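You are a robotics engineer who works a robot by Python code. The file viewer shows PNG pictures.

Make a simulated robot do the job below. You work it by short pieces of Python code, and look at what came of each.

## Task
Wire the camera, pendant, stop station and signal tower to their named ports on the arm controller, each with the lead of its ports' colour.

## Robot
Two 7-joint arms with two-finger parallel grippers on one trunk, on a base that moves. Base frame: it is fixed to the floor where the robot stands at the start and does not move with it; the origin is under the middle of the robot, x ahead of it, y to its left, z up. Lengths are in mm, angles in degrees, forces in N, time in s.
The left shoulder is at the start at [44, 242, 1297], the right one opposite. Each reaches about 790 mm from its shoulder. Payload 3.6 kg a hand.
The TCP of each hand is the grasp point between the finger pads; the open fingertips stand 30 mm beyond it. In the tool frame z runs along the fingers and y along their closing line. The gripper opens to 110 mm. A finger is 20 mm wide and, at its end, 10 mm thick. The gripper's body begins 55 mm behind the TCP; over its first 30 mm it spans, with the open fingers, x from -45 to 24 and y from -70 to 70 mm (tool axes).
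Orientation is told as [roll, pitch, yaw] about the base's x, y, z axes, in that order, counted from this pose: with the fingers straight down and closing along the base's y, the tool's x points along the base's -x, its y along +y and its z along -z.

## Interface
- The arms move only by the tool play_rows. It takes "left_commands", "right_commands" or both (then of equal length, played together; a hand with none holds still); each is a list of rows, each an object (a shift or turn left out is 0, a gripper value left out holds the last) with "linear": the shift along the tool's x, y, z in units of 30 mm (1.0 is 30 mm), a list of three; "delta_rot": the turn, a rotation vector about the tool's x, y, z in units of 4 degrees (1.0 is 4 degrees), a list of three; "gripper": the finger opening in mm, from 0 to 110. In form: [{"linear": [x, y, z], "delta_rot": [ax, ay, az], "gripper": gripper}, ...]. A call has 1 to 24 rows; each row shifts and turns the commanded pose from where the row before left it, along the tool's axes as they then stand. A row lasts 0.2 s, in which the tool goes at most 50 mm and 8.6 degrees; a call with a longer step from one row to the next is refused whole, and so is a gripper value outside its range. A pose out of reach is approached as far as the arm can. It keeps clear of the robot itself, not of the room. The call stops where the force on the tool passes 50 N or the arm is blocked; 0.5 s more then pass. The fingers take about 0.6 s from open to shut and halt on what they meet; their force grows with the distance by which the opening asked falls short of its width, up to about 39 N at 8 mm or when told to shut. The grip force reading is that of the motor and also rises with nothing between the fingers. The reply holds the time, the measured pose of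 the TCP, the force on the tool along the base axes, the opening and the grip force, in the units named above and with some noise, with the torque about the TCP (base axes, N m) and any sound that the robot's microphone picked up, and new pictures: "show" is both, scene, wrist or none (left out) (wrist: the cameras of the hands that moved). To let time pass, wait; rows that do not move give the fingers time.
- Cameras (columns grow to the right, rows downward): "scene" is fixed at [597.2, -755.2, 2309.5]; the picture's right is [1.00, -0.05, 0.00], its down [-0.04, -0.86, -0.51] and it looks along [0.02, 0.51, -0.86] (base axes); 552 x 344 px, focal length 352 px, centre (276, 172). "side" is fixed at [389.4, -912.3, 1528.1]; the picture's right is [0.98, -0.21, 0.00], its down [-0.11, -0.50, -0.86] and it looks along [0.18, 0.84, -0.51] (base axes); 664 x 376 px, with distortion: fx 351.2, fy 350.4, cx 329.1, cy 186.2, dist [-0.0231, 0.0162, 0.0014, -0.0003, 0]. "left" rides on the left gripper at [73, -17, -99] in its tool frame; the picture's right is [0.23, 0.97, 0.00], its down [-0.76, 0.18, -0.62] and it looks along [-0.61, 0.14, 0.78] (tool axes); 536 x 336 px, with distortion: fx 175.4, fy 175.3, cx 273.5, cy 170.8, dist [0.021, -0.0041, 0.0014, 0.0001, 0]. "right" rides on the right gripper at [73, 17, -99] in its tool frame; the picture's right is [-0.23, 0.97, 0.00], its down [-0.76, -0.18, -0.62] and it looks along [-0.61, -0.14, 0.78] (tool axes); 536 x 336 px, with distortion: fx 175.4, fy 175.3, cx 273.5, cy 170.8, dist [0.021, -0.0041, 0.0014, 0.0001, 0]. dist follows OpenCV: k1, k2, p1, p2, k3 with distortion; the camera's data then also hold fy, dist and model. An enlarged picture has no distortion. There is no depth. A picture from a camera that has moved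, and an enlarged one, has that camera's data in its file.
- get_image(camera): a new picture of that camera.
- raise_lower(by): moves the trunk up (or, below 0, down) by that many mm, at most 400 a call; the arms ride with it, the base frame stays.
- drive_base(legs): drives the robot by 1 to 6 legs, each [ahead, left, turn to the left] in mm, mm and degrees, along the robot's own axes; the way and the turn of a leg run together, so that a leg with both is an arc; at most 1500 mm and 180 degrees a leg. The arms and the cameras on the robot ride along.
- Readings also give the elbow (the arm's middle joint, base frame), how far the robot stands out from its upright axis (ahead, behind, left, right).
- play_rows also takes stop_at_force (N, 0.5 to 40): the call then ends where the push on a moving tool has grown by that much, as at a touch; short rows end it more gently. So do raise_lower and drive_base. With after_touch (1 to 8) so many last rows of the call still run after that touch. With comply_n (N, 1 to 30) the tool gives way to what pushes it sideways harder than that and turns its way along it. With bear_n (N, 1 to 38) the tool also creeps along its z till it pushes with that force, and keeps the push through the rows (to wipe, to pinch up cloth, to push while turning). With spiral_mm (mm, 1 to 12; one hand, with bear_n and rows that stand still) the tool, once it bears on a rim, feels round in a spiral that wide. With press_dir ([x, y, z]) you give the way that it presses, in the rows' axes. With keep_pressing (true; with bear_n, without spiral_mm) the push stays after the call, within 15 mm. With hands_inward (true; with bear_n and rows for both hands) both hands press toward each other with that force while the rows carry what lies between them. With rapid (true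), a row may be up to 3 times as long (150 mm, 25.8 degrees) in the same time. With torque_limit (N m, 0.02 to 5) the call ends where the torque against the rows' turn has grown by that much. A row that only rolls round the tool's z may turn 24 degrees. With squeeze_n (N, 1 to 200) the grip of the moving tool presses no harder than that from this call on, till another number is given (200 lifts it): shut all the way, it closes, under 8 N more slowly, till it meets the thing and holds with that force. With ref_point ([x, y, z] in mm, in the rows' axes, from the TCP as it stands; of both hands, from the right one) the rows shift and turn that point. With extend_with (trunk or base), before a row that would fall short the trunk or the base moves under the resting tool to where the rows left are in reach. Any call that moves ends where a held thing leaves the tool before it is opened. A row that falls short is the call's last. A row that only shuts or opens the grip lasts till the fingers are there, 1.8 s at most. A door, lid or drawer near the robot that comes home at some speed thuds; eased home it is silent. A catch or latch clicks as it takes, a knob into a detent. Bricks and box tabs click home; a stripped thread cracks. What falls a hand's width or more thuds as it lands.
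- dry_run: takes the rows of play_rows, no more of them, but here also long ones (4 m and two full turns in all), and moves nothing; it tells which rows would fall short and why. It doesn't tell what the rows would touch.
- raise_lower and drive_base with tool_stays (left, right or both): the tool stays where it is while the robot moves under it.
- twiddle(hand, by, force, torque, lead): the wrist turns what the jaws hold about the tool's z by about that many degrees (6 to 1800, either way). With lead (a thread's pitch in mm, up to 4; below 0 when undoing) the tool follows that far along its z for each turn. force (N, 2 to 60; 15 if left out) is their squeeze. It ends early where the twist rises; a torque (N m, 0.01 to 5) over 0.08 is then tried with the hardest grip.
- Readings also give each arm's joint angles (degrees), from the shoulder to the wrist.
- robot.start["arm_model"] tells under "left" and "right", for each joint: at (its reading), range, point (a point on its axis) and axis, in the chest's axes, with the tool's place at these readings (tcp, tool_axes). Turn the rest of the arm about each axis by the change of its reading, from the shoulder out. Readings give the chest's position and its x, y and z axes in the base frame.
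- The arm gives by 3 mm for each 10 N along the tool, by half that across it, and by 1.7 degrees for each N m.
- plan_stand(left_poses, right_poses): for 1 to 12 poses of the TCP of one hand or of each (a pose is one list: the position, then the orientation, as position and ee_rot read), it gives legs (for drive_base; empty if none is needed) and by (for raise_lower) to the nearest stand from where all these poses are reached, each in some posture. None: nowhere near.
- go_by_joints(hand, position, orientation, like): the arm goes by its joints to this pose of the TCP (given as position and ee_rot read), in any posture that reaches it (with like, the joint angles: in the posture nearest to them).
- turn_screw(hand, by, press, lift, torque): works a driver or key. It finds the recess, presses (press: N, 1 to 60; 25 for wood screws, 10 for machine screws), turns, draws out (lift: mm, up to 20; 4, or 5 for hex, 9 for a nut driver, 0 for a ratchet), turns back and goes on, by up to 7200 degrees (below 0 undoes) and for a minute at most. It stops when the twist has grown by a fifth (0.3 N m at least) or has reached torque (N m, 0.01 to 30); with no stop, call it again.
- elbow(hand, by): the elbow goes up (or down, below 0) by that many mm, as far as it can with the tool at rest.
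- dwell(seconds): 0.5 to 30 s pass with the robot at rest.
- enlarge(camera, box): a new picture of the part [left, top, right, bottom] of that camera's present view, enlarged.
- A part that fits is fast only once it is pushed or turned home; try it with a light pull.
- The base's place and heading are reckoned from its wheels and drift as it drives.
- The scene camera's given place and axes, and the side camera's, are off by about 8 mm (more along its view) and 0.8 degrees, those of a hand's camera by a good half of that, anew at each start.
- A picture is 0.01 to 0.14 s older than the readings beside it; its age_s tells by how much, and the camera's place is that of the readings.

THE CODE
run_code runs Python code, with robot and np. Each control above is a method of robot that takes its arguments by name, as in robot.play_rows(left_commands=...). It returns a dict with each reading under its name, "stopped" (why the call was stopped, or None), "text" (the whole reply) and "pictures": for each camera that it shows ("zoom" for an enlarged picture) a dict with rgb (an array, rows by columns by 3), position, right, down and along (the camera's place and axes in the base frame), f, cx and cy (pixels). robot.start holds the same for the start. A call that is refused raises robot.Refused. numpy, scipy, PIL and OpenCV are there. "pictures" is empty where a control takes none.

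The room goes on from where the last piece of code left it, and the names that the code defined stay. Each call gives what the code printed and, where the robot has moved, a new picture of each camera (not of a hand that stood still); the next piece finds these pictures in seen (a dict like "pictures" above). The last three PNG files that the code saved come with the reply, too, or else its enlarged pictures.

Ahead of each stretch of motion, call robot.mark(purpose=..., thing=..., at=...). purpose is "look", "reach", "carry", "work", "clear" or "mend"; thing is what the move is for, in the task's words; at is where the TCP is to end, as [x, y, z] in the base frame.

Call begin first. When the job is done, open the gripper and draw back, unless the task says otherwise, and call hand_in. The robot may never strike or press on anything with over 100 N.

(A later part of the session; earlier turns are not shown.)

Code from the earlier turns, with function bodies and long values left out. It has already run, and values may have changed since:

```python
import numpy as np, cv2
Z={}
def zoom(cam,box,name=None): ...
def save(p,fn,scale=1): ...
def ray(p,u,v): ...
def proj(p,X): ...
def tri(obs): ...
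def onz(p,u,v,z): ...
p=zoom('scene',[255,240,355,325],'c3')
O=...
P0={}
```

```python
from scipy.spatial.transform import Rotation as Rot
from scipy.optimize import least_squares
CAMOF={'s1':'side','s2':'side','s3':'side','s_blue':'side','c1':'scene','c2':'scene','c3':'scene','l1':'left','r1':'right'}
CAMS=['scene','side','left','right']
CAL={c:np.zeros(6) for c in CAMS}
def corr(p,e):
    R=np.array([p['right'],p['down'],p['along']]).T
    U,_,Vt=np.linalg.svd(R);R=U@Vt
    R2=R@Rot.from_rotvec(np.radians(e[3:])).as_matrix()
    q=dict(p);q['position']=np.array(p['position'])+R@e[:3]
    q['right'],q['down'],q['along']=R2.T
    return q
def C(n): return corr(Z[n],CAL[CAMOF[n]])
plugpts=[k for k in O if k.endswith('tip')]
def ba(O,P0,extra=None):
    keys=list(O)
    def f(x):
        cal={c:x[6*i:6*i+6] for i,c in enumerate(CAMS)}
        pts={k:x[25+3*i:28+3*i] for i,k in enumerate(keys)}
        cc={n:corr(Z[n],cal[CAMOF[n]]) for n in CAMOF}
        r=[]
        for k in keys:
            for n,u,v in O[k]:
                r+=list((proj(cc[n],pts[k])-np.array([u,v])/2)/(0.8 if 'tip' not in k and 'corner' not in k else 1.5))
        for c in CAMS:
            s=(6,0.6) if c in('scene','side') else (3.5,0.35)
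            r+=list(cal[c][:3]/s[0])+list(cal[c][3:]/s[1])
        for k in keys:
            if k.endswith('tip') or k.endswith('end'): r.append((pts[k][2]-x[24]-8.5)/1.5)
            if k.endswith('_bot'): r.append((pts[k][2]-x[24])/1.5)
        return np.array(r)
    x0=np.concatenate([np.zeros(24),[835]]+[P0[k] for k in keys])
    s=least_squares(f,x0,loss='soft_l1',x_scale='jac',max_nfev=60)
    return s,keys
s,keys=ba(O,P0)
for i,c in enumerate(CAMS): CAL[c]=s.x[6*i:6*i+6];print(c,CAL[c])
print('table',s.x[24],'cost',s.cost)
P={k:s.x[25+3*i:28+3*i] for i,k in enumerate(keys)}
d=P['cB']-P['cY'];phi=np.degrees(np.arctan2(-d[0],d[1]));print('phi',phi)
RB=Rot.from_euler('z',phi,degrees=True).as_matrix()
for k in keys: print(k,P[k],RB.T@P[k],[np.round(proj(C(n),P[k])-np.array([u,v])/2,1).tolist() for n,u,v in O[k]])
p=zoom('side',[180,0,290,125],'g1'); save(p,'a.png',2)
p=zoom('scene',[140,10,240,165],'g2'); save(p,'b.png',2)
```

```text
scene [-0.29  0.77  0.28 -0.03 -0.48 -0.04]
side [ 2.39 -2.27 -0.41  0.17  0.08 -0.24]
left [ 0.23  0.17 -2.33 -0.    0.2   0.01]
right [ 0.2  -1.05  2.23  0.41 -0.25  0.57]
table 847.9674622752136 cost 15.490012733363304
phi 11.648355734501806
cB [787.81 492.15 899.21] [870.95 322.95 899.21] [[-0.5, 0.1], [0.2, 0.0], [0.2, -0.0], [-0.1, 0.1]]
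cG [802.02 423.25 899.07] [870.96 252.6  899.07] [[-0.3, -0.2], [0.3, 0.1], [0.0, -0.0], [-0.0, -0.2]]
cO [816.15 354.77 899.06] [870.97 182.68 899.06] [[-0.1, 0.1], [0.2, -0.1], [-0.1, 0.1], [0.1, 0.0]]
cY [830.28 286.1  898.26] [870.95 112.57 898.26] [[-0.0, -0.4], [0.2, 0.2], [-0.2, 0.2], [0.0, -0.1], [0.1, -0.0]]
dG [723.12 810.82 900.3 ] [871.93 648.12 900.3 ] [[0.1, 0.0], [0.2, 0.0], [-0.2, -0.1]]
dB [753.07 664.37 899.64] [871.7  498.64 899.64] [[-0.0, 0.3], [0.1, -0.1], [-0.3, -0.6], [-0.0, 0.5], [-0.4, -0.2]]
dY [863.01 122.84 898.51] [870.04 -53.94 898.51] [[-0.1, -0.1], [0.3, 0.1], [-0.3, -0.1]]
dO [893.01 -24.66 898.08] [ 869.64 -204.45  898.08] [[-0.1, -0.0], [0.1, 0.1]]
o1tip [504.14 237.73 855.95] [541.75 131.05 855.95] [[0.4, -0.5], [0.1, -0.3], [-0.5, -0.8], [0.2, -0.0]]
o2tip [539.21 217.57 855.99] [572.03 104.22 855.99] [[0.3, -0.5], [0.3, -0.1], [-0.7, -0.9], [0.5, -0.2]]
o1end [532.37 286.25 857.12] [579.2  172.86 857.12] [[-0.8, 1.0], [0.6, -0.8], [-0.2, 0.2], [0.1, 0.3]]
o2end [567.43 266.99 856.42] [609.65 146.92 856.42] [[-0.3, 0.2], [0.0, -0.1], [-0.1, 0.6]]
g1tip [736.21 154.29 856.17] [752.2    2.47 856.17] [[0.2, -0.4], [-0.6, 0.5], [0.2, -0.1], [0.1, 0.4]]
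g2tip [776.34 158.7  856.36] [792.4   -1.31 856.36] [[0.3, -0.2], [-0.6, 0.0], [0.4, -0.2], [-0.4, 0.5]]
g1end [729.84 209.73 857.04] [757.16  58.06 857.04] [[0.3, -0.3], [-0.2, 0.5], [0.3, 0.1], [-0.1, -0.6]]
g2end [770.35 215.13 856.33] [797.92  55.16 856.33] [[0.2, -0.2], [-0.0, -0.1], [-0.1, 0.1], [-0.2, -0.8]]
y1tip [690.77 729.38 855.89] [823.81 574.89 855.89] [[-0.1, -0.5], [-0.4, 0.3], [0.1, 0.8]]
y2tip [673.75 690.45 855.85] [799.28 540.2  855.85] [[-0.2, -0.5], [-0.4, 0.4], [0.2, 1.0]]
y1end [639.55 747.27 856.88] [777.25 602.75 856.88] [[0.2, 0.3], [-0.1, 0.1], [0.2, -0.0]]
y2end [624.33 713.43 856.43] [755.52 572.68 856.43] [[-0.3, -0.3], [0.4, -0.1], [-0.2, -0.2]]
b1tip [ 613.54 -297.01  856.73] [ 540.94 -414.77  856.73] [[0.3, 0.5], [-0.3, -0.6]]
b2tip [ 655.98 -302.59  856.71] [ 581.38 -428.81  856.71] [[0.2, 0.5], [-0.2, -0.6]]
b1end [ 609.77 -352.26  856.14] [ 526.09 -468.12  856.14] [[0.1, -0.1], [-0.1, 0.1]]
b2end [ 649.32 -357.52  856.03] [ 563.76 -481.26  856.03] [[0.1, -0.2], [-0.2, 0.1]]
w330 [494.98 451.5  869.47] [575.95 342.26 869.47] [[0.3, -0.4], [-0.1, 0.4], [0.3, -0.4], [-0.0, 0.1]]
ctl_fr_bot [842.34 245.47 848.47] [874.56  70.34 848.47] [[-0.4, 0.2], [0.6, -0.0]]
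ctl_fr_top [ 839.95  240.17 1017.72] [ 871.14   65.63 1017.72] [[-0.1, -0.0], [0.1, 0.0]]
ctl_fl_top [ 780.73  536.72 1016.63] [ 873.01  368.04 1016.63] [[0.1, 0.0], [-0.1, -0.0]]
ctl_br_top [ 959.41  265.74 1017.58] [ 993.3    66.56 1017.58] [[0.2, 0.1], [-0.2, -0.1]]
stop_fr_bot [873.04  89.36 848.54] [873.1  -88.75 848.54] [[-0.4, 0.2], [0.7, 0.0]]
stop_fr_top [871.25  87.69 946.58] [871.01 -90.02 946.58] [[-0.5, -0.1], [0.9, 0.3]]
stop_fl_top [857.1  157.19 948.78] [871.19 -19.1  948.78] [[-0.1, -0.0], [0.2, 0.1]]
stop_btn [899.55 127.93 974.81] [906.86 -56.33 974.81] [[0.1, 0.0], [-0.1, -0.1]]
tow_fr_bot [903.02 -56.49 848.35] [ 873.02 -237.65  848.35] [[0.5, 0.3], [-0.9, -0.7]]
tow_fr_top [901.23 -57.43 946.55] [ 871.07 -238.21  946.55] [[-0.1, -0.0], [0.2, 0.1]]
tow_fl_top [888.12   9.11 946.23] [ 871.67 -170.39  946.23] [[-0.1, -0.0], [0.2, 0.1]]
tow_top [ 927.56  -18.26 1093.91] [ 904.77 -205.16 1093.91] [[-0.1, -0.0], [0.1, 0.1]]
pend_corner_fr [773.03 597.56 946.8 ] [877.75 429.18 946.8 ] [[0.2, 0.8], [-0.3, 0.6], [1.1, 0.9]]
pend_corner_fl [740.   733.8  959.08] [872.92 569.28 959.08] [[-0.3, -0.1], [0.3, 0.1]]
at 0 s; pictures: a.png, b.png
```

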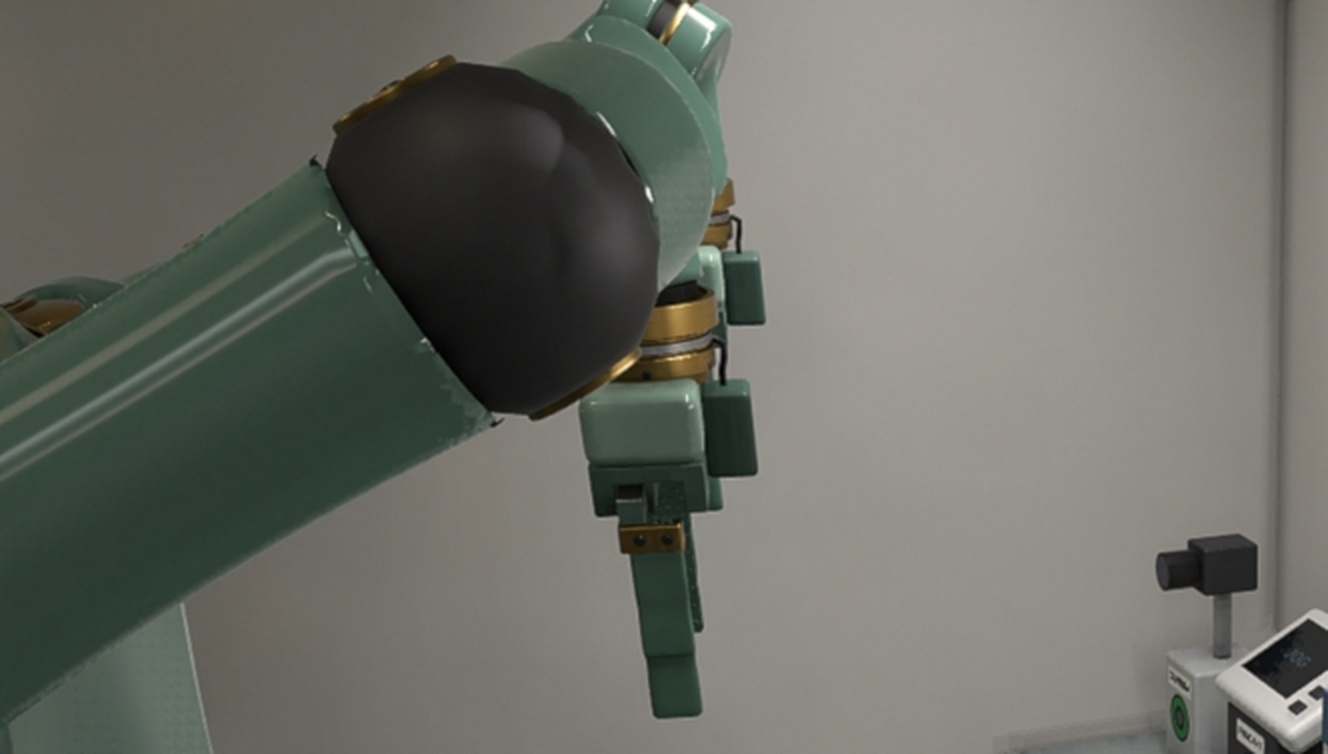

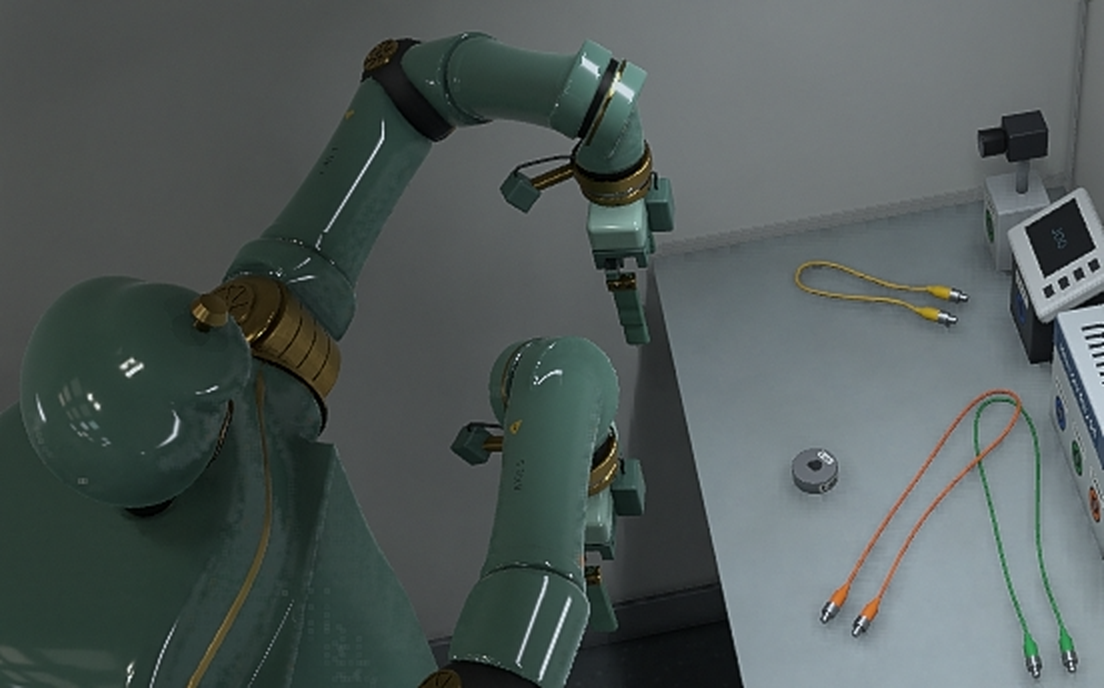

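```python
ZT=848.0
def B(X): return RB.T@np.array(X,float)
def W(X): return RB@np.array(X,float)
sc=corr(robot.start['pictures']['scene'],CAL['scene']); sd=corr(robot.start['pictures']['side'],CAL['side'])
print('edge',[B(onz(C('c2'),u/2,v/2,ZT)) for u,v in [(2,170),(112,686)]],[B(onz(C('c3'),u/2,v/2,ZT)) for u,v in [(103,2),(249,686)]])
print('left end',[B(onz(C('c1'),u/2,v/2,ZT)) for u,v in [(2,97),(500,5)]], B(onz(corr(Z['g2'],CAL['scene']),654/2,256/2,ZT)))
print('back',[B(onz(C('c2'),u/2,v/2,ZT)) for u,v in [(845,235),(1035,686)]])
for nm,(u,v) in dict(w270=(275,182),w420=(314,213),w150=(276,234),w200=(345,249),dark=(318,310),payload=(333,268)).items():
    print(nm,B(onz(sc,u+.5,v+.5,ZT+18)))
print('payload top',B(tri([(C('c3'),803/2,192/2),(sd,464.5,260)])[0]))
print('cam lens',B(tri([(corr(Z['g1'],CAL['side']),1163/2,570/2),(corr(Z['g2'],CAL['scene']),983/2,143/2)])[0]))
print('corner',B(tri([(corr(Z['g1'],CAL['side']),1283/2,100/2),(corr(Z['g2'],CAL['scene']),1080/2,40/2)])[0]))
# orthophoto
def ortho(p,u0,u1,v0,v1,z,s=1.0):
    us=np.arange(u1,u0,-s);vs=np.arange(v1,v0,-s)
    UU,VV=np.meshgrid(us,vs,indexing='ij')
    X=np.stack([UU,VV,np.full_like(UU,z)],-1)@RB.T-p['position']
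    c=np.stack([X@p['right'],X@p['down'],X@p['along']],-1)
    x,y=c[...,0]/c[...,2],c[...,1]/c[...,2]
    if p.get('dist') is not None:
        k1,k2,p1,p2,k3=p['dist'];r2=x*x+y*y;g=1+k1*r2+k2*r2*r2
        x,y=x*g+2*p1*x*y+p2*(r2+2*x*x),y*g+p1*(r2+2*y*y)+2*p2*x*y
    mx=(p['cx']+p['f']*x-.5).astype(np.float32);my=(p['cy']+p.get('fy',p['f'])*y-.5).astype(np.float32)
    mx[c[...,2]<1]=-10
    return cv2.remap(p['rgb'].astype(np.uint8),mx,my,cv2.INTER_CUBIC)
def grid(im,u0,u1,v0,v1,s,step=100):
    im=im.copy()
    for u in range(int(np.ceil(u0/step)*step),int(u1),step):
        y=int((u1-u)/s);cv2.line(im,(0,y),(im.shape[1],y),(255,255,0),1);cv2.putText(im,str(u),(2,y-2),0,0.45,(255,0,0),1)
    for v in range(int(np.ceil(v0/step)*step),int(v1),step):
        x=int((v1-v)/s);cv2.line(im,(x,0),(x,im.shape[0]),(255,255,0),1);cv2.putText(im,str(v),(x+2,12),0,0.45,(255,0,0),1)
    return im
def mosaic(cam,boxes,u0,u1,v0,v1,z=ZT+3,s=1.0):
    out=None
    for b in boxes:
        p=corr(zoom(cam,b),CAL[cam]);o=ortho(p,u0,u1,v0,v1,z,s)
        if out is None: out=o
        else:
            m=cv2.erode((o.sum(-1)>0).astype(np.uint8),np.ones((7,7)))>0;out[m]=o[m]
    return out
SB=[[180,30,420,180],[200,180,440,330],[210,55,340,135],[215,125,375,215],[225,205,385,295],[240,255,385,343]]
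m=mosaic('scene',SB,400,1050,-750,800,s=1.0)
save(grid(m,400,1050,-750,800,1.0),'a.png')
p=zoom('side',[352,275,396,305],'bplug'); save(p,'b.png',2)
print({a:b for a,b in p.items() if a in('f','cx','cy')})
p=zoom('left',[205,105,240,142],'oplug'); save(p,'c.png',2)
```

```text
edge [array([439.61, 267.63, 848.  ]), array([ 437.33, -149.49,  848.  ])] [array([ 437.25, -324.08,  848.  ]), array([ 435.33, -672.1 ,  848.  ])]
left end [array([568.68, 752.59, 848.  ]), array([877.68, 755.31, 848.  ])] [444.7  760.22 848.  ]
back [array([1001.96,   66.33,  848.  ]), array([1001.32, -291.8 ,  848.  ])]
w270 [612.63 -84.38 866.  ]
w420 [ 742.89 -279.72  866.  ]
w150 [ 555.19 -333.77  866.  ]
w200 [ 820.65 -469.    866.  ]
dark [ 637.69 -672.6   866.  ]
payload [ 745.98 -532.67  866.  ]
payload top [ 738.34 -539.95  968.25]
cam lens [ 859.8   651.08 1030.44]
corner [ 834.67  325.82 1410.69]
{'f': 4373.0, 'cx': -228.6, 'cy': -1108.9}
at 0 s; pictures: a.png, b.png, c.png
```

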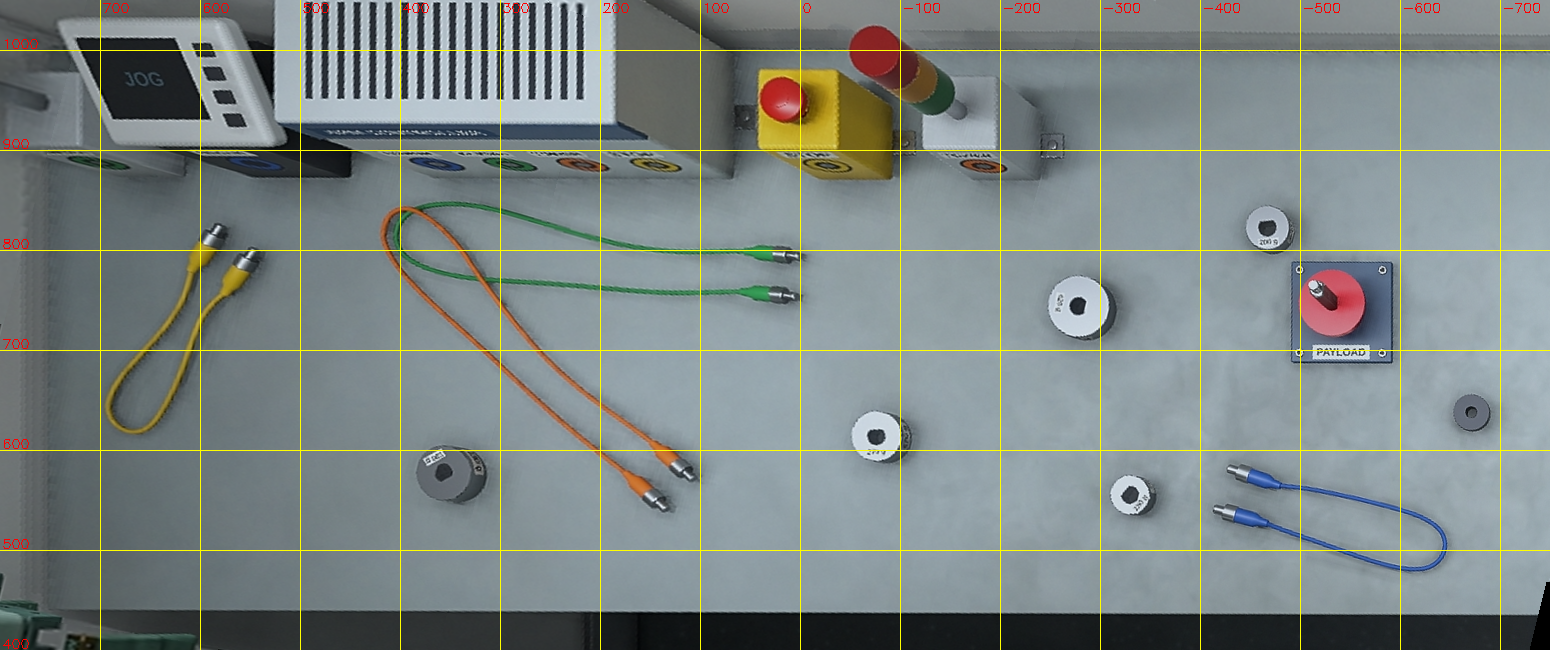

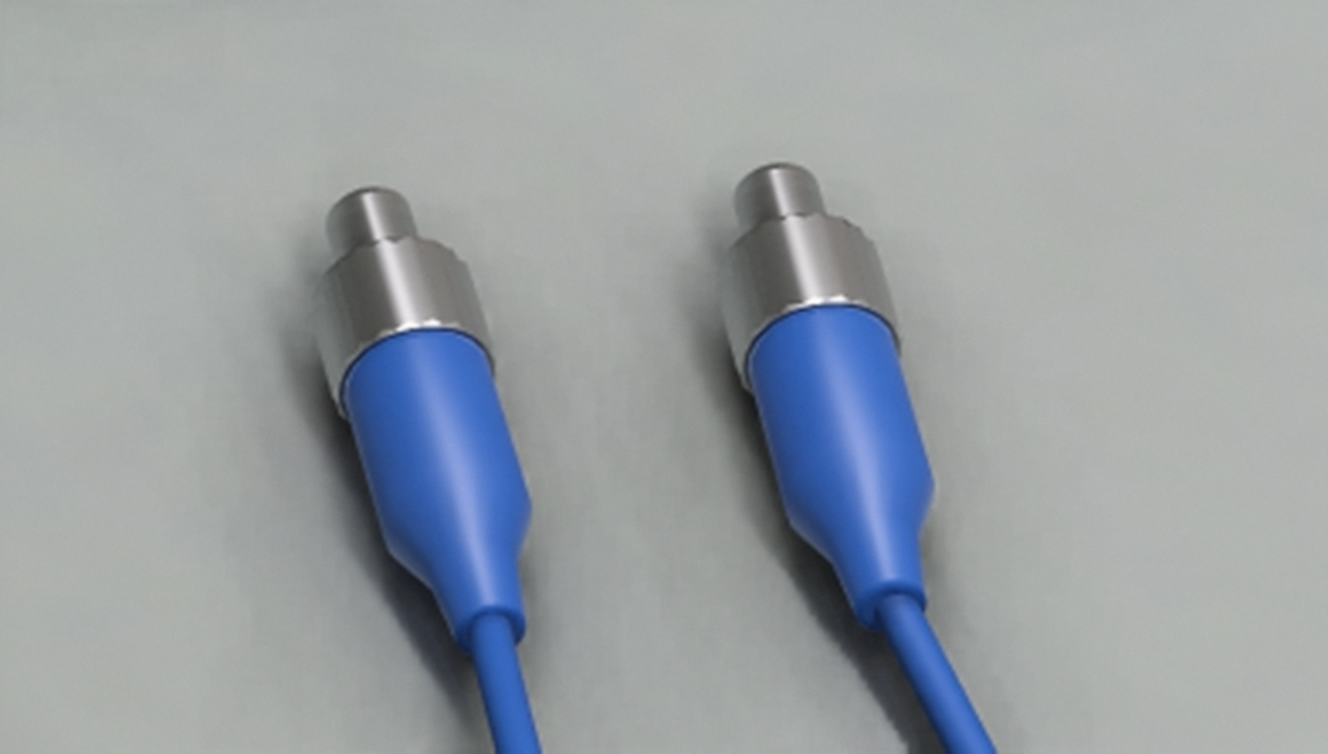

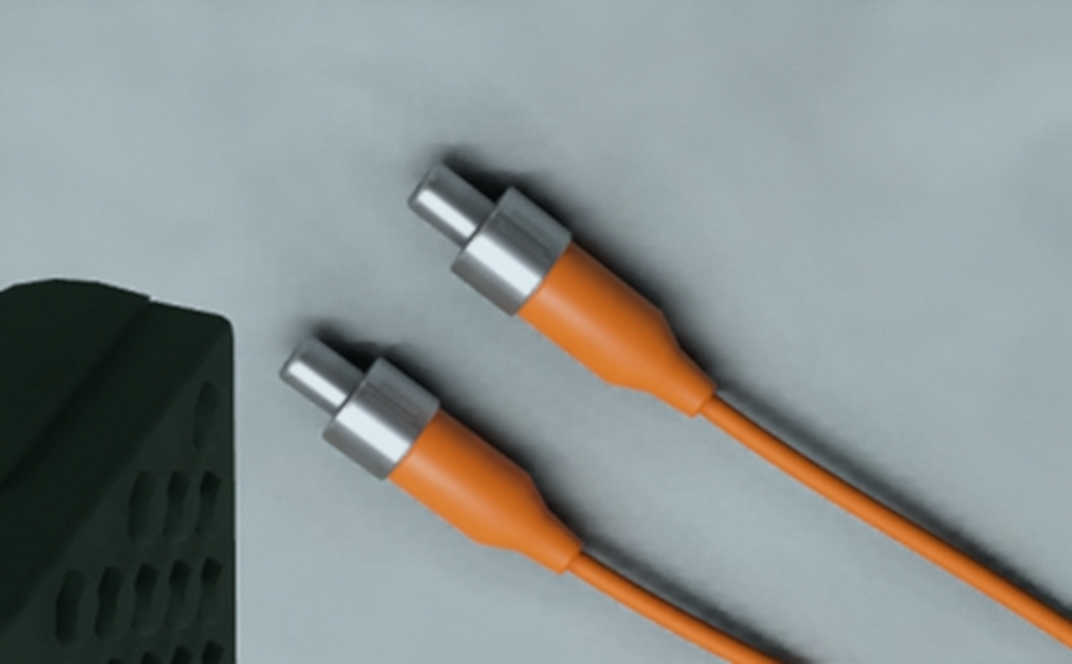

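```python
AM=robot.start['arm_model']
R0=np.diag([-1.,1,-1])
def rpy2R(r): return Rot.from_euler('xyz',r,degrees=True).as_matrix()@R0
def R2rpy(R): return Rot.from_matrix(R@R0.T).as_euler('xyz',degrees=True)
def rod(a,t):
    K=np.array([[0,-a[2],a[1]],[a[2],0,-a[0]],[-a[1],a[0],0]]);return np.eye(3)+np.sin(t)*K+(1-np.cos(t))*K@K
MD={}
for h in('left','right'):
    m=AM[h];ax=np.array(m['axis']);ax/=np.linalg.norm(ax,axis=1)[:,None]
    T=np.array(m['tool_axes']).T;U,_,Vt=np.linalg.svd(T)
    MD[h]=dict(at=np.array(m['at']),rng=np.array(m['range']),pt=np.array(m['point']),ax=ax,tcp=np.array(m['tcp']),T=U@Vt)
def fk(h,q):
    m=MD[h];R=np.eye(3);t=np.zeros(3);pts=[];axs=[]
    for i in range(7):
        p=R@m['pt'][i]+t;a=R@m['ax'][i];pts.append(p);axs.append(a)
        Q=rod(a,np.radians(q[i]-m['at'][i]));R=Q@R;t=Q@(t-p)+p
    return R@m['tcp']+t,R@m['T'],np.array(pts),np.array(axs)
ST=robot.start
CH=np.array(ST['chest axes']).T;CP=np.array(ST['chest position'])
for h in('left','right'):
    p,R,pts,axs=fk(h,ST[h+'_joint angles']);print(CH@p+CP,R2rpy(CH@R),(CH@pts.T).T+CP)
TH=30.
def toolR(yawb,tilt=TH,roll=0.):
    # yawb: plug direction in the bench frame; roll about plug axis
    return RB@Rot.from_euler('z',yawb,degrees=True).as_matrix()@Rot.from_euler('x',roll,degrees=True).as_matrix()@Rot.from_euler('y',-tilt,degrees=True).as_matrix()@R0
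print(toolR(-phi),R2rpy(toolR(-phi)))
def pose(pb,yaw,**k): return list(np.round(W(pb),1))+list(np.round(R2rpy(toolR(yaw,**k)),1))
r=robot.plan_stand(left_poses=[pose([838,648,924],0)],right_poses=[pose([838,253,924],0)]);print(r['text'])
r=robot.plan_stand(left_poses=[pose([797,42,881],-95),pose([838,648,924],0)],right_poses=[pose([757,46,881],-95),pose([838,253,924],0)]);print(r['text'])
r=robot.dry_run(left_commands=[{'linear':[-10,0,5]}]);print({k:v for k,v in r.items() if k!='pictures'})
print('pedestal foot',[B(onz(sc,u,v,0)) for u,v in [(116,301),(67,312),(116,343)]],'head',[B(onz(sc,u,v,z)) for u,v in [(45,233)] for z in (900,1000,1100,1200)])
print('base rim',[B(onz(sc,u,v,z)) for u,v,z in [(211,240,120),(205,275,100),(185,284,100),(140,258,150)]])
p=zoom('scene',[0,170,260,344]); save(p,'a.png',2)
```

```text
[ 355.57  368.87 1253.74] [-0.09 -0.02  0.03] [[  44.98  173.5  1296.26]
 [  44.98  241.5  1296.25]
 [  68.05  332.01 1302.92]
 [ 147.17  535.63 1331.2 ]
 [ 225.76  497.32 1372.4 ]
 [ 355.45  369.11 1443.78]
 [ 355.48  369.04 1388.75]]
[ 345.16   52.6  1245.61] [ 0.04  0.06 -0.05] [[  44.97 -173.9  1296.23]
 [  44.97 -241.9  1296.25]
 [ 127.92 -248.94 1338.87]
 [ 324.17 -236.23 1438.39]
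 [ 348.58 -143.06 1446.46]
 [ 345.38   52.44 1435.63]
 [ 345.3    52.46 1380.61]]
[[-0.87 -0.    0.5 ]
 [ 0.    1.   -0.  ]
 [-0.5   0.   -0.87]] [ -0. -30.   0.]
legs: [[300.0, 300.0, 0.0]]
by: -100.0
legs: [[300.0, 300.0, 0.0]]
by: -100.0
{'stopped': None, 'text': 'left hand would fall short: row 1 (row 1: the arm is stretched; short by 24.0 mm and 0.0 degrees; the last pose is in reach with the trunk moved by -150.0 mm; with extend_with the robot looks for a place from which the rows are in reach)', 'left hand would fall short': 'row 1 (row 1: the arm is stretched; short by 24.0 mm and 0.0 degrees; the last pose is in reach with the trunk moved by -150.0 mm; with extend_with the robot looks for a place from which the rows are in reach)'}
pedestal foot [array([-454.88, -197.69,    0.  ]), array([-751.16, -190.61,    0.  ]), array([-458.76, -442.12,    0.  ])] head [array([-397.41, -100.35,  900.  ]), array([-338.54, -154.32, 1000.  ]), array([-279.67, -208.28, 1100.  ]), array([-220.79, -262.25, 1200.  ])]
base rim [array([197.43,   5.96, 120.  ]), array([ 124.91, -202.61,  100.  ]), array([  -2.24, -227.21,  100.  ]), array([-247.32,  -14.07,  150.  ])]
at 0 s; pictures: scene, side, a.png
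```

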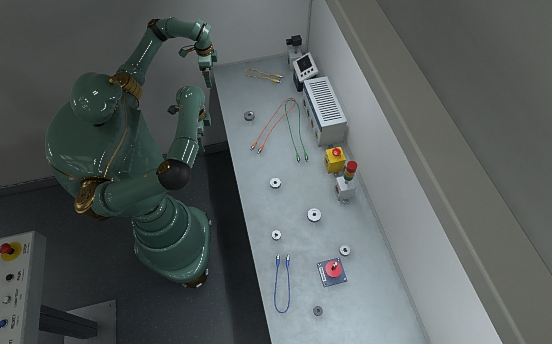

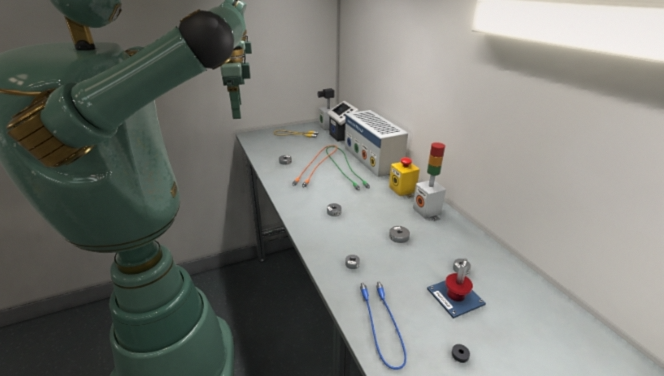

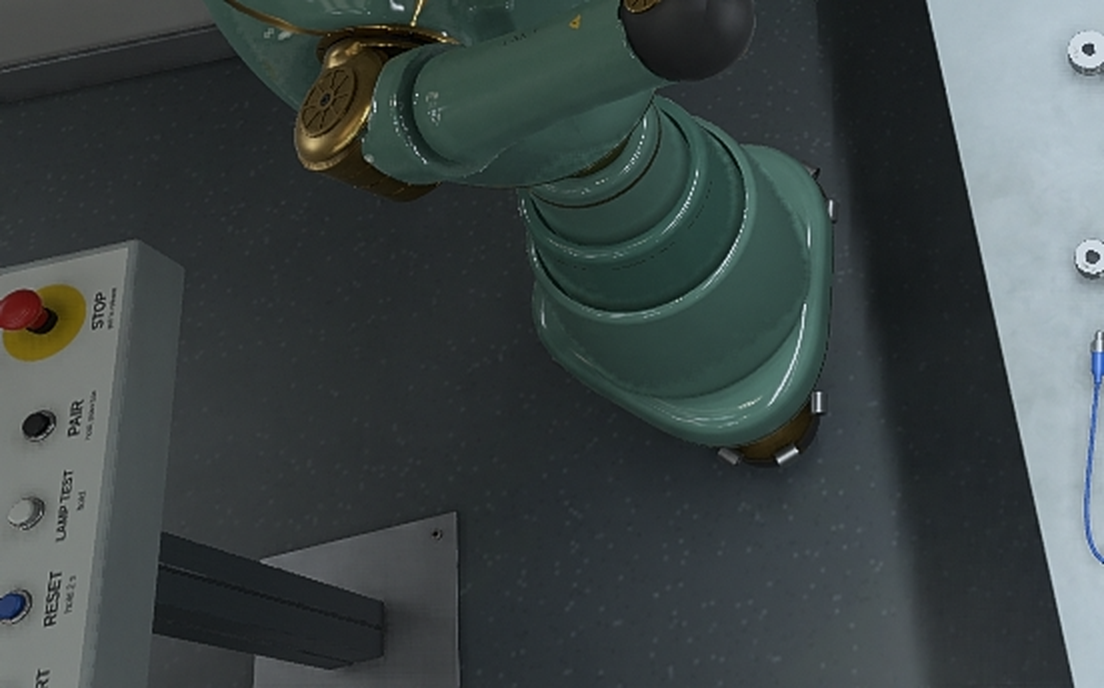

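```python
for u,v in [(178,195),(172,160),(165,120),(160,235),(158,265),(190,295),(215,320),(232,365)]:
    o,d=ray(sd,u,v);print((u,v),o+d*(0-o[1])/d[1])
def chest(bu,bv,hd,dz):
    Rz=Rot.from_euler('z',phi+hd,degrees=True).as_matrix()
    return W([bu,bv,0])+Rz@(CP*[1,0,1]+[0,0,dz]),Rz@CH
def ik(h,p,R,q0,it=60,qpref=None,wn=0.0):
    m=MD[h];q=np.array(q0,float)
    for _ in range(it):
        pp,RR,pts,axs=fk(h,q)
        e=np.concatenate([(p-pp)/200,Rot.from_matrix(R@RR.T).as_rotvec()])
        if np.linalg.norm(e)<1e-3: return q,True
        J=np.concatenate([np.cross(axs,pp-pts).T/200,axs.T])
        free=np.ones(7,bool)
        for _2 in range(3):
            Jf=J*free
            dq=Jf.T@np.linalg.solve(Jf@Jf.T+1e-3*np.eye(6),e)
            bad=((q>=m['rng'][:,1]-1e-6)&(dq>0))|((q<=m['rng'][:,0]+1e-6)&(dq<0))
            if not bad.any(): break
            free&=~bad
        n=np.abs(dq).max()
        if n>0.4: dq*=0.4/n
        q=np.clip(q+np.degrees(dq),m['rng'][:,0],m['rng'][:,1])
    return q,False
rng=np.random.default_rng(0)
def sols(h,pb,R,stand,n=40):
    cp,cr=chest(*stand);p=cr.T@(W(pb)-cp);Rc=cr.T@R;m=MD[h];out=[]
    for i in range(n):
        q0=m['rng'][:,0]+rng.random(7)*(m['rng'][:,1]-m['rng'][:,0]);q0[0]=rng.uniform(20,130);q0[2]=rng.uniform(-120,20);q0[1]=rng.uniform(0,80)
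        q,ok=ik(h,p,Rc,q0)
        if ok:
            pts=fk(h,q)[2];mar=np.min(np.minimum(q-m['rng'][:,0],m['rng'][:,1]-q))
            out.append((mar,q,B(cr@pts[3]+cp)))
    return out
def show(name,h,pb,yaw,stand,**k):
    o=sols(h,pb,toolR(yaw,**k),stand);print(name,h,len(o))
    for sg in(1,-1):
        oo=sorted([x for x in o if np.sign(x[1][5])==sg],key=lambda x:-x[0])
        for x in oo[:2]: print('    ',round(x[0]),np.round(x[1]),np.round(x[2]))
import time;t=time.time()
st=(240,150,0,-100)
show('g2','left',[797,42,881],-95,st)
show('g1','right',[757,46,881],-95,st)
show('dG','left',[838,648,924],0,st)
show('cG','right',[838,253,924],0,st)
print(time.time()-t)
```

```text
(178, 195) [ 151.91    0.   1001.26]
(172, 160) [ 158.93    0.   1111.33]
(165, 120) [ 165.62   -0.   1223.38]
(160, 235) [ 73.91   0.   869.95]
(158, 265) [ 41.92   0.   755.6 ]
(190, 295) [109.56   0.   605.88]
(215, 320) [169.02   0.   462.79]
(232, 365) [191.26   0.   181.72]
g2 left 17
     10 [  76.  -13.  -84.   25. -100.   75.   94.] [ 569.  291. 1110.]
     10 [ 77. -13. -85.  25. -99.  75.  94.] [ 569.  291. 1110.]
     8 [ 70. -15. -57.  25.  97. -83. -42.] [ 562.  285. 1094.]
     7 [ 70. -16. -55.  25.  95. -84. -42.] [ 561.  285. 1093.]
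g1 right 27
     24 [  87.    1. -110.   57. -138.  118.  -66.] [ 594.  -69. 1147.]
     21 [  92.   -2. -121.   57. -123.  109.  -61.] [ 595.  -58. 1170.]
     12 [  77.    3.  -91.   57.  112. -134. -160.] [ 585.  -77. 1106.]
     11 [  78.    3.  -93.   57.  113. -132. -161.] [ 586.  -77. 1109.]
dG left 26
     16 [ 51.  13.  34.  66. 148. 106. 111.] [ 521.  479. 1010.]
     8 [ 48.  18.  26.  66. 156. 105. 116.] [ 509.  498. 1005.]
     64 [ 62.  57. -58.  66.  89. -68.  23.] [ 454.  640. 1110.]
     64 [ 46.  43. -15.  66.  72. -88.  20.] [ 462.  598. 1040.]
cG right 20
     6 [  81.  -17.  -92.   40. -149.   80. -137.] [ 568.   27. 1132.]
     6 [  86.  -17. -102.   40. -137.   75. -133.] [ 570.   29. 1149.]
     6 [ 77. -17. -81.  40.  67. -84.  86.] [ 563.   28. 1116.]
     6 [  85.  -17. -100.   40.   83.  -76.   89.] [ 570.   28. 1146.]
3.088676691055298
at 0 s; pictures: none, as the robot has not moved
```

```python
def hand_pose(r,h): return np.array(r[h+'_position'],float),rpy2R(r[h+'_ee_rot'])
lp=corr(ST['pictures']['left'],CAL['left']);rp=corr(ST['pictures']['right'],CAL['right'])
def on_tool(p,u,v,pos,R,axis,val):
    o,d=ray(p,u,v);o=R.T@(o-pos);d=R.T@d;return o+d*(val-o[axis])/d[axis]
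pl,Rl=hand_pose(ST,'left');pr,Rr=hand_pose(ST,'right')
for u,v in [(128,191),(408,227),(87,243),(443,282)]: print(on_tool(lp,u,v,pl,Rl,2,-55),on_tool(lp,u,v,pl,Rl,0,16))
for u,v in [(230,155),(230,257),(866,291),(821,372)]: print('tip',on_tool(C('l1'),u/2,v/2,pl,Rl,2,30))
g1=corr(Z['g1'],CAL['side']);g2=corr(Z['g2'],CAL['scene'])
for u,v in [(581,400),(702,405),(590,462),(704,460),(757,474),(750,383),(705,385),(597,515),(722,508),(655,716),(703,715)]:
    print('body',(u,v),[np.round(on_tool(g1,u/2,v/2,pr,Rr,1,y)) for y in(-55,-20)])
q=corr(Z['oplug'],CAL['left'])
pts=dict(tipA=(409,204),tipB=(439,163),colA=(451,268),colB=(512,187),colA2=(514,316),colB2=(571,236),bodA=(610,381),bodB=(662,311),endA=(695,416),endB=(717,387))
pp={k:B(onz(q,u/2,v/2,ZT+8)) for k,(u,v) in pts.items()}
tip=(pp['tipA']+pp['tipB'])/2
for a,b in [('tipA','tipB'),('colA','colB'),('colA2','colB2'),('bodA','bodB'),('endA','endB')]:
    print(a,'s',np.linalg.norm((pp[a]+pp[b])/2-tip),'dia',np.linalg.norm(pp[a]-pp[b]))
p=zoom('right',[60,60,300,230],'legs'); save(p,'a.png',2)
p=zoom('side',[200,130,400,376],'legs2'); save(p,'b.png',2)
p=zoom('left',[0,130,536,336]); save(p,'c.png',2)
```

```text
[ 16.75 -57.46 -55.  ] [ 16.   -58.   -54.39]
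[ 20.46  58.69 -55.  ] [ 16.    64.86 -51.13]
[-26.44 -86.09 -55.  ] [ 16.   -56.45 -74.66]
[-27.39 122.13 -55.  ] [ 16.    63.31 -74.91]
tip [  7.18 -54.93  30.  ]
tip [-12.65 -55.09  30.  ]
tip [ 6.66 59.8  30.  ]
tip [-12.88  59.7   30.  ]
body (581, 400) [array([  24.,  -55., -103.]), array([ 27., -20., -96.])]
body (702, 405) [array([-24., -55., -99.]), array([-23., -20., -92.])]
body (590, 462) [array([ 24., -55., -78.]), array([ 27., -20., -70.])]
body (704, 460) [array([-22., -55., -77.]), array([-21., -20., -69.])]
body (757, 474) [array([-43., -55., -70.]), array([-43., -20., -62.])]
body (750, 383) [array([ -44.,  -55., -107.]), array([ -44.,  -20., -100.])]
body (705, 385) [array([ -26.,  -55., -107.]), array([ -25.,  -20., -100.])]
body (597, 515) [array([ 24., -55., -56.]), array([ 27., -20., -48.])]
body (722, 508) [array([-27., -55., -57.]), array([-26., -20., -48.])]
body (655, 716) [array([ 12., -55.,  32.]), array([ 14., -20.,  44.])]
body (703, 715) [array([ -8., -55.,  33.]), array([ -7., -20.,  45.])]
tipA s 0.0 dia 9.18228372538063
colA s 10.764639808481423 dia 18.496769397987673
colA2 s 22.574229983704726 dia 18.104333487223013
bodA s 40.70118945390907 dia 16.311874570293114
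endA s 54.94596075491143 dia 6.892541566601447
at 0 s; pictures: a.png, b.png, c.png
```

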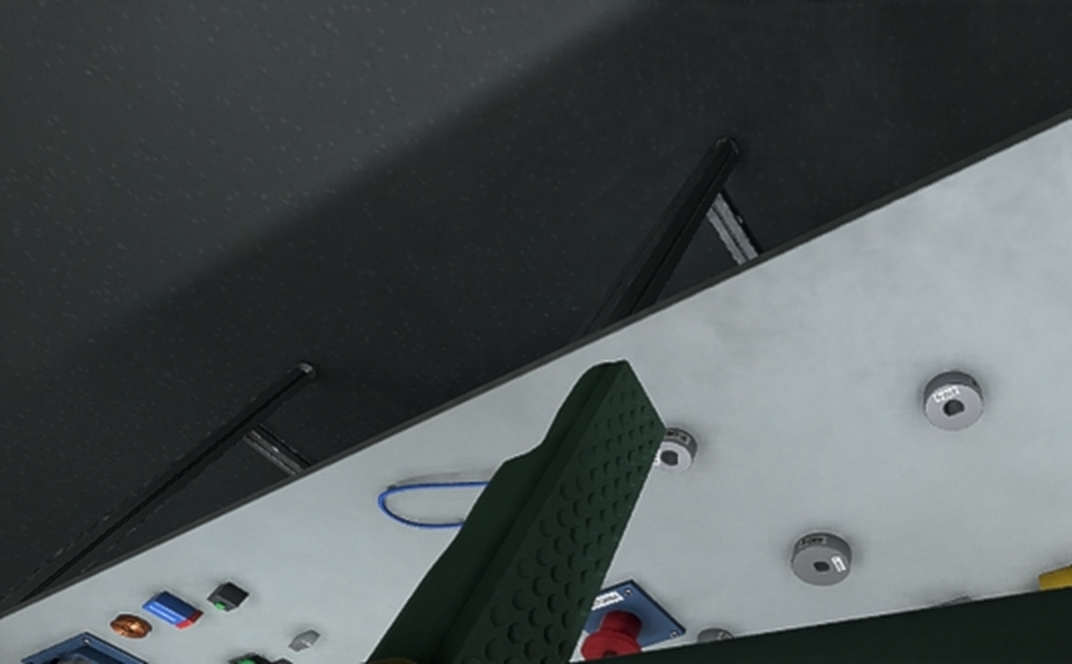

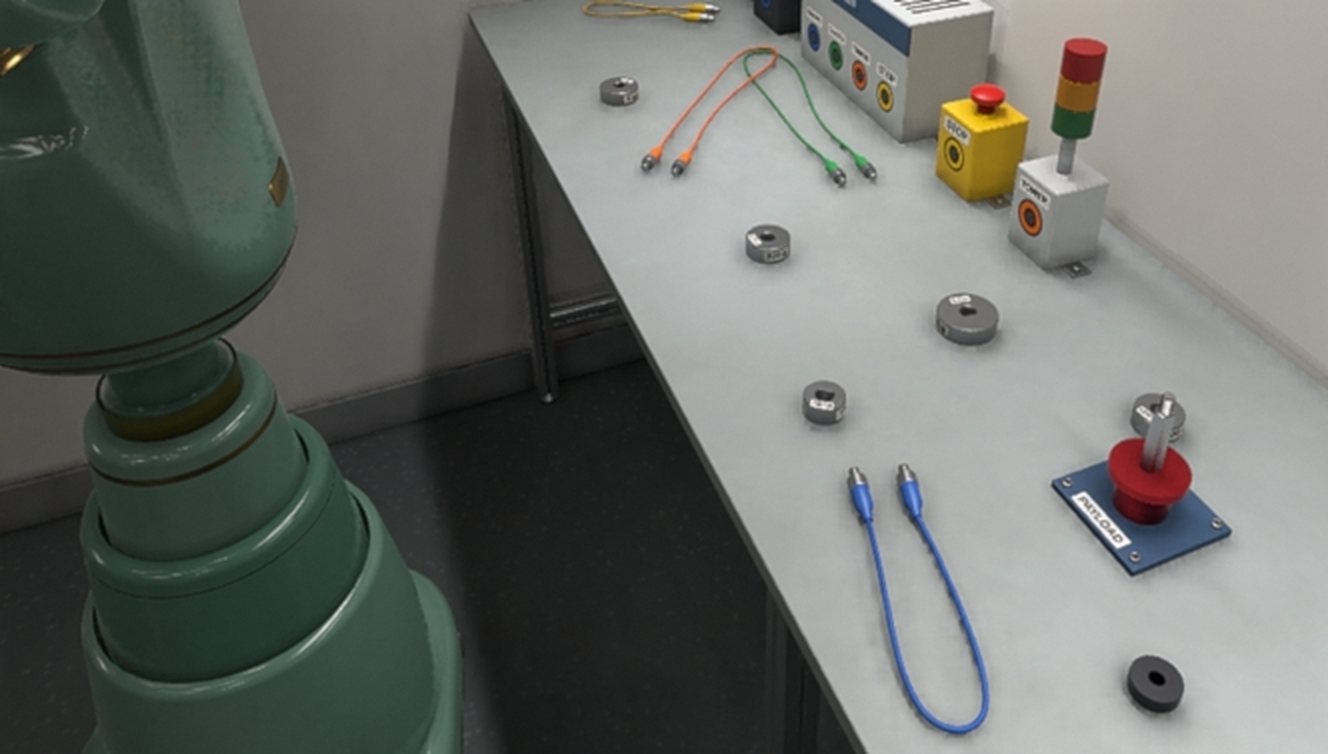

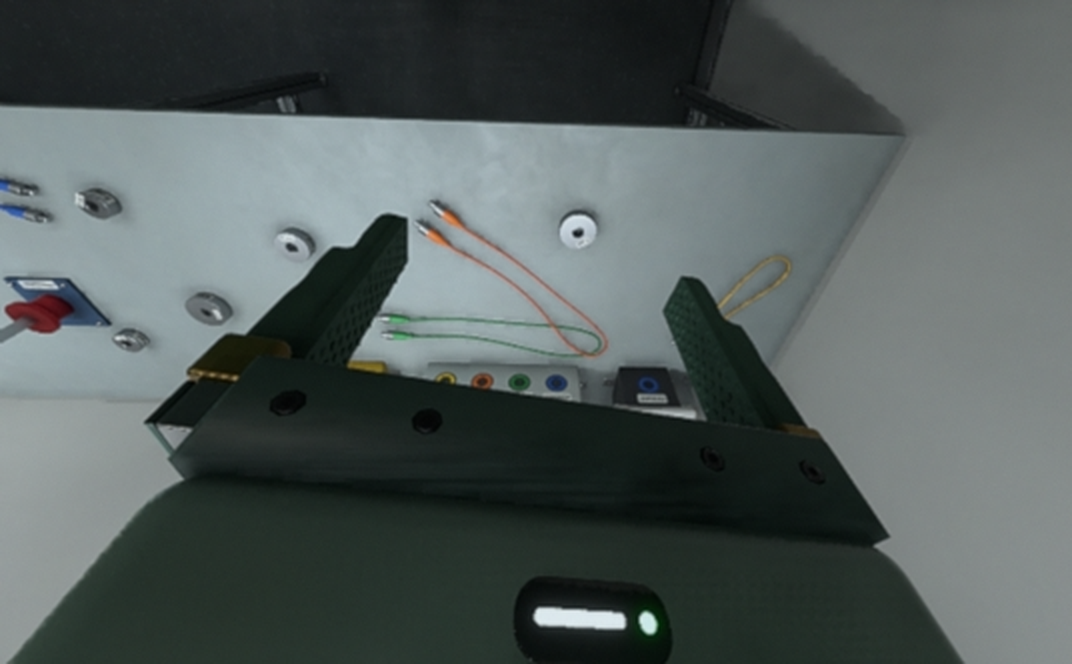

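```python
print('legs',B(onz(corr(Z['legs'],CAL['right']),727/2,145/2,0)),B(onz(corr(Z['legs'],CAL['right']),305/2,368/2,0)),B(onz(corr(Z['legs2'],CAL['side']),548/2,400/2,0)))
LAST={'r':ST}
def rep(r,hands=('left','right')):
    LAST['r']=r
    print('t',r['time'],'stopped:',r['stopped'])
    for h in hands:
        if h+'_position' not in r: continue
        p,R=hand_pose(r,h);Rb=RB.T@R
        f=-np.cos(np.radians(TH))*Rb[:,0]+np.sin(np.radians(TH))*Rb[:,2]
        print(' ',h,'tcpB',np.round(B(p),1),'yaw %.1f pitch %.1f roll %.1f'%(np.degrees(np.arctan2(f[1],f[0])),np.degrees(np.arcsin(f[2])),np.degrees(np.arcsin(Rb[2,1]))),'F',np.round(B(r[h+'_force']),1),'w',r[h+'_grip_width'],'gf',r[h+'_gripper_force'],'\n      q',np.round(r[h+'_joint angles']).astype(int).tolist(),'elbB',np.round(B(r[h+'_elbow'])))
    if 'robot x, y, heading' in r:
        x,y,hd=r['robot x, y, heading'];print('  baseB',np.round(B([x,y,0])[:2],1),round(hd-phi,1),'chestB',np.round(B(r['chest position'])),'out',r.get('stands out'))
    known=('time:','left_','right_','trunk travel','robot x','stands out','chest ')
    for l in r['text'].split('\n'):
        if not l.startswith(known): print('  >>',l)
robot.mark(purpose='reach',thing='green lead',at=W([755,35,882]).round().tolist())
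r=robot.raise_lower(by=-150);rep(r);print(r['chest axes'])
```

```text
legs [ 482.2  -420.88    0.  ] [  479.63 -1574.51     0.  ] [486.8  711.73   0.  ]
t 2.5 stopped: None
  left tcpB [ 421.6  289.8 1105.5] yaw -11.4 pitch -29.9 roll 0.1 F [-0.6 -0.6  0.3] w 110.0 gf 0.1 
      q [148, 80, -110, 124, 164, -138, 98] elbB [ 253.  507. 1197.]
  right tcpB [ 348.6  -18.5 1096.3] yaw -11.5 pitch -30.0 roll 0.0 F [ 0.7  1.  -0.6] w 110.2 gf 0.1 
      q [130, 4, -91, 104, -92, 102, -114] elbB [ 305. -303. 1302.]
  baseB [-0.   1.4] -11.7 chestB [  64.  -13. 1149.] out [428.0, 274.0, 613.0, 304.0]
[[0.9831, 0.0, -0.1829], [0.0, 1.0, -0.0001], [0.1829, 0.0001, 0.9831]]
at 2 s; pictures: scene, right, left, side
```

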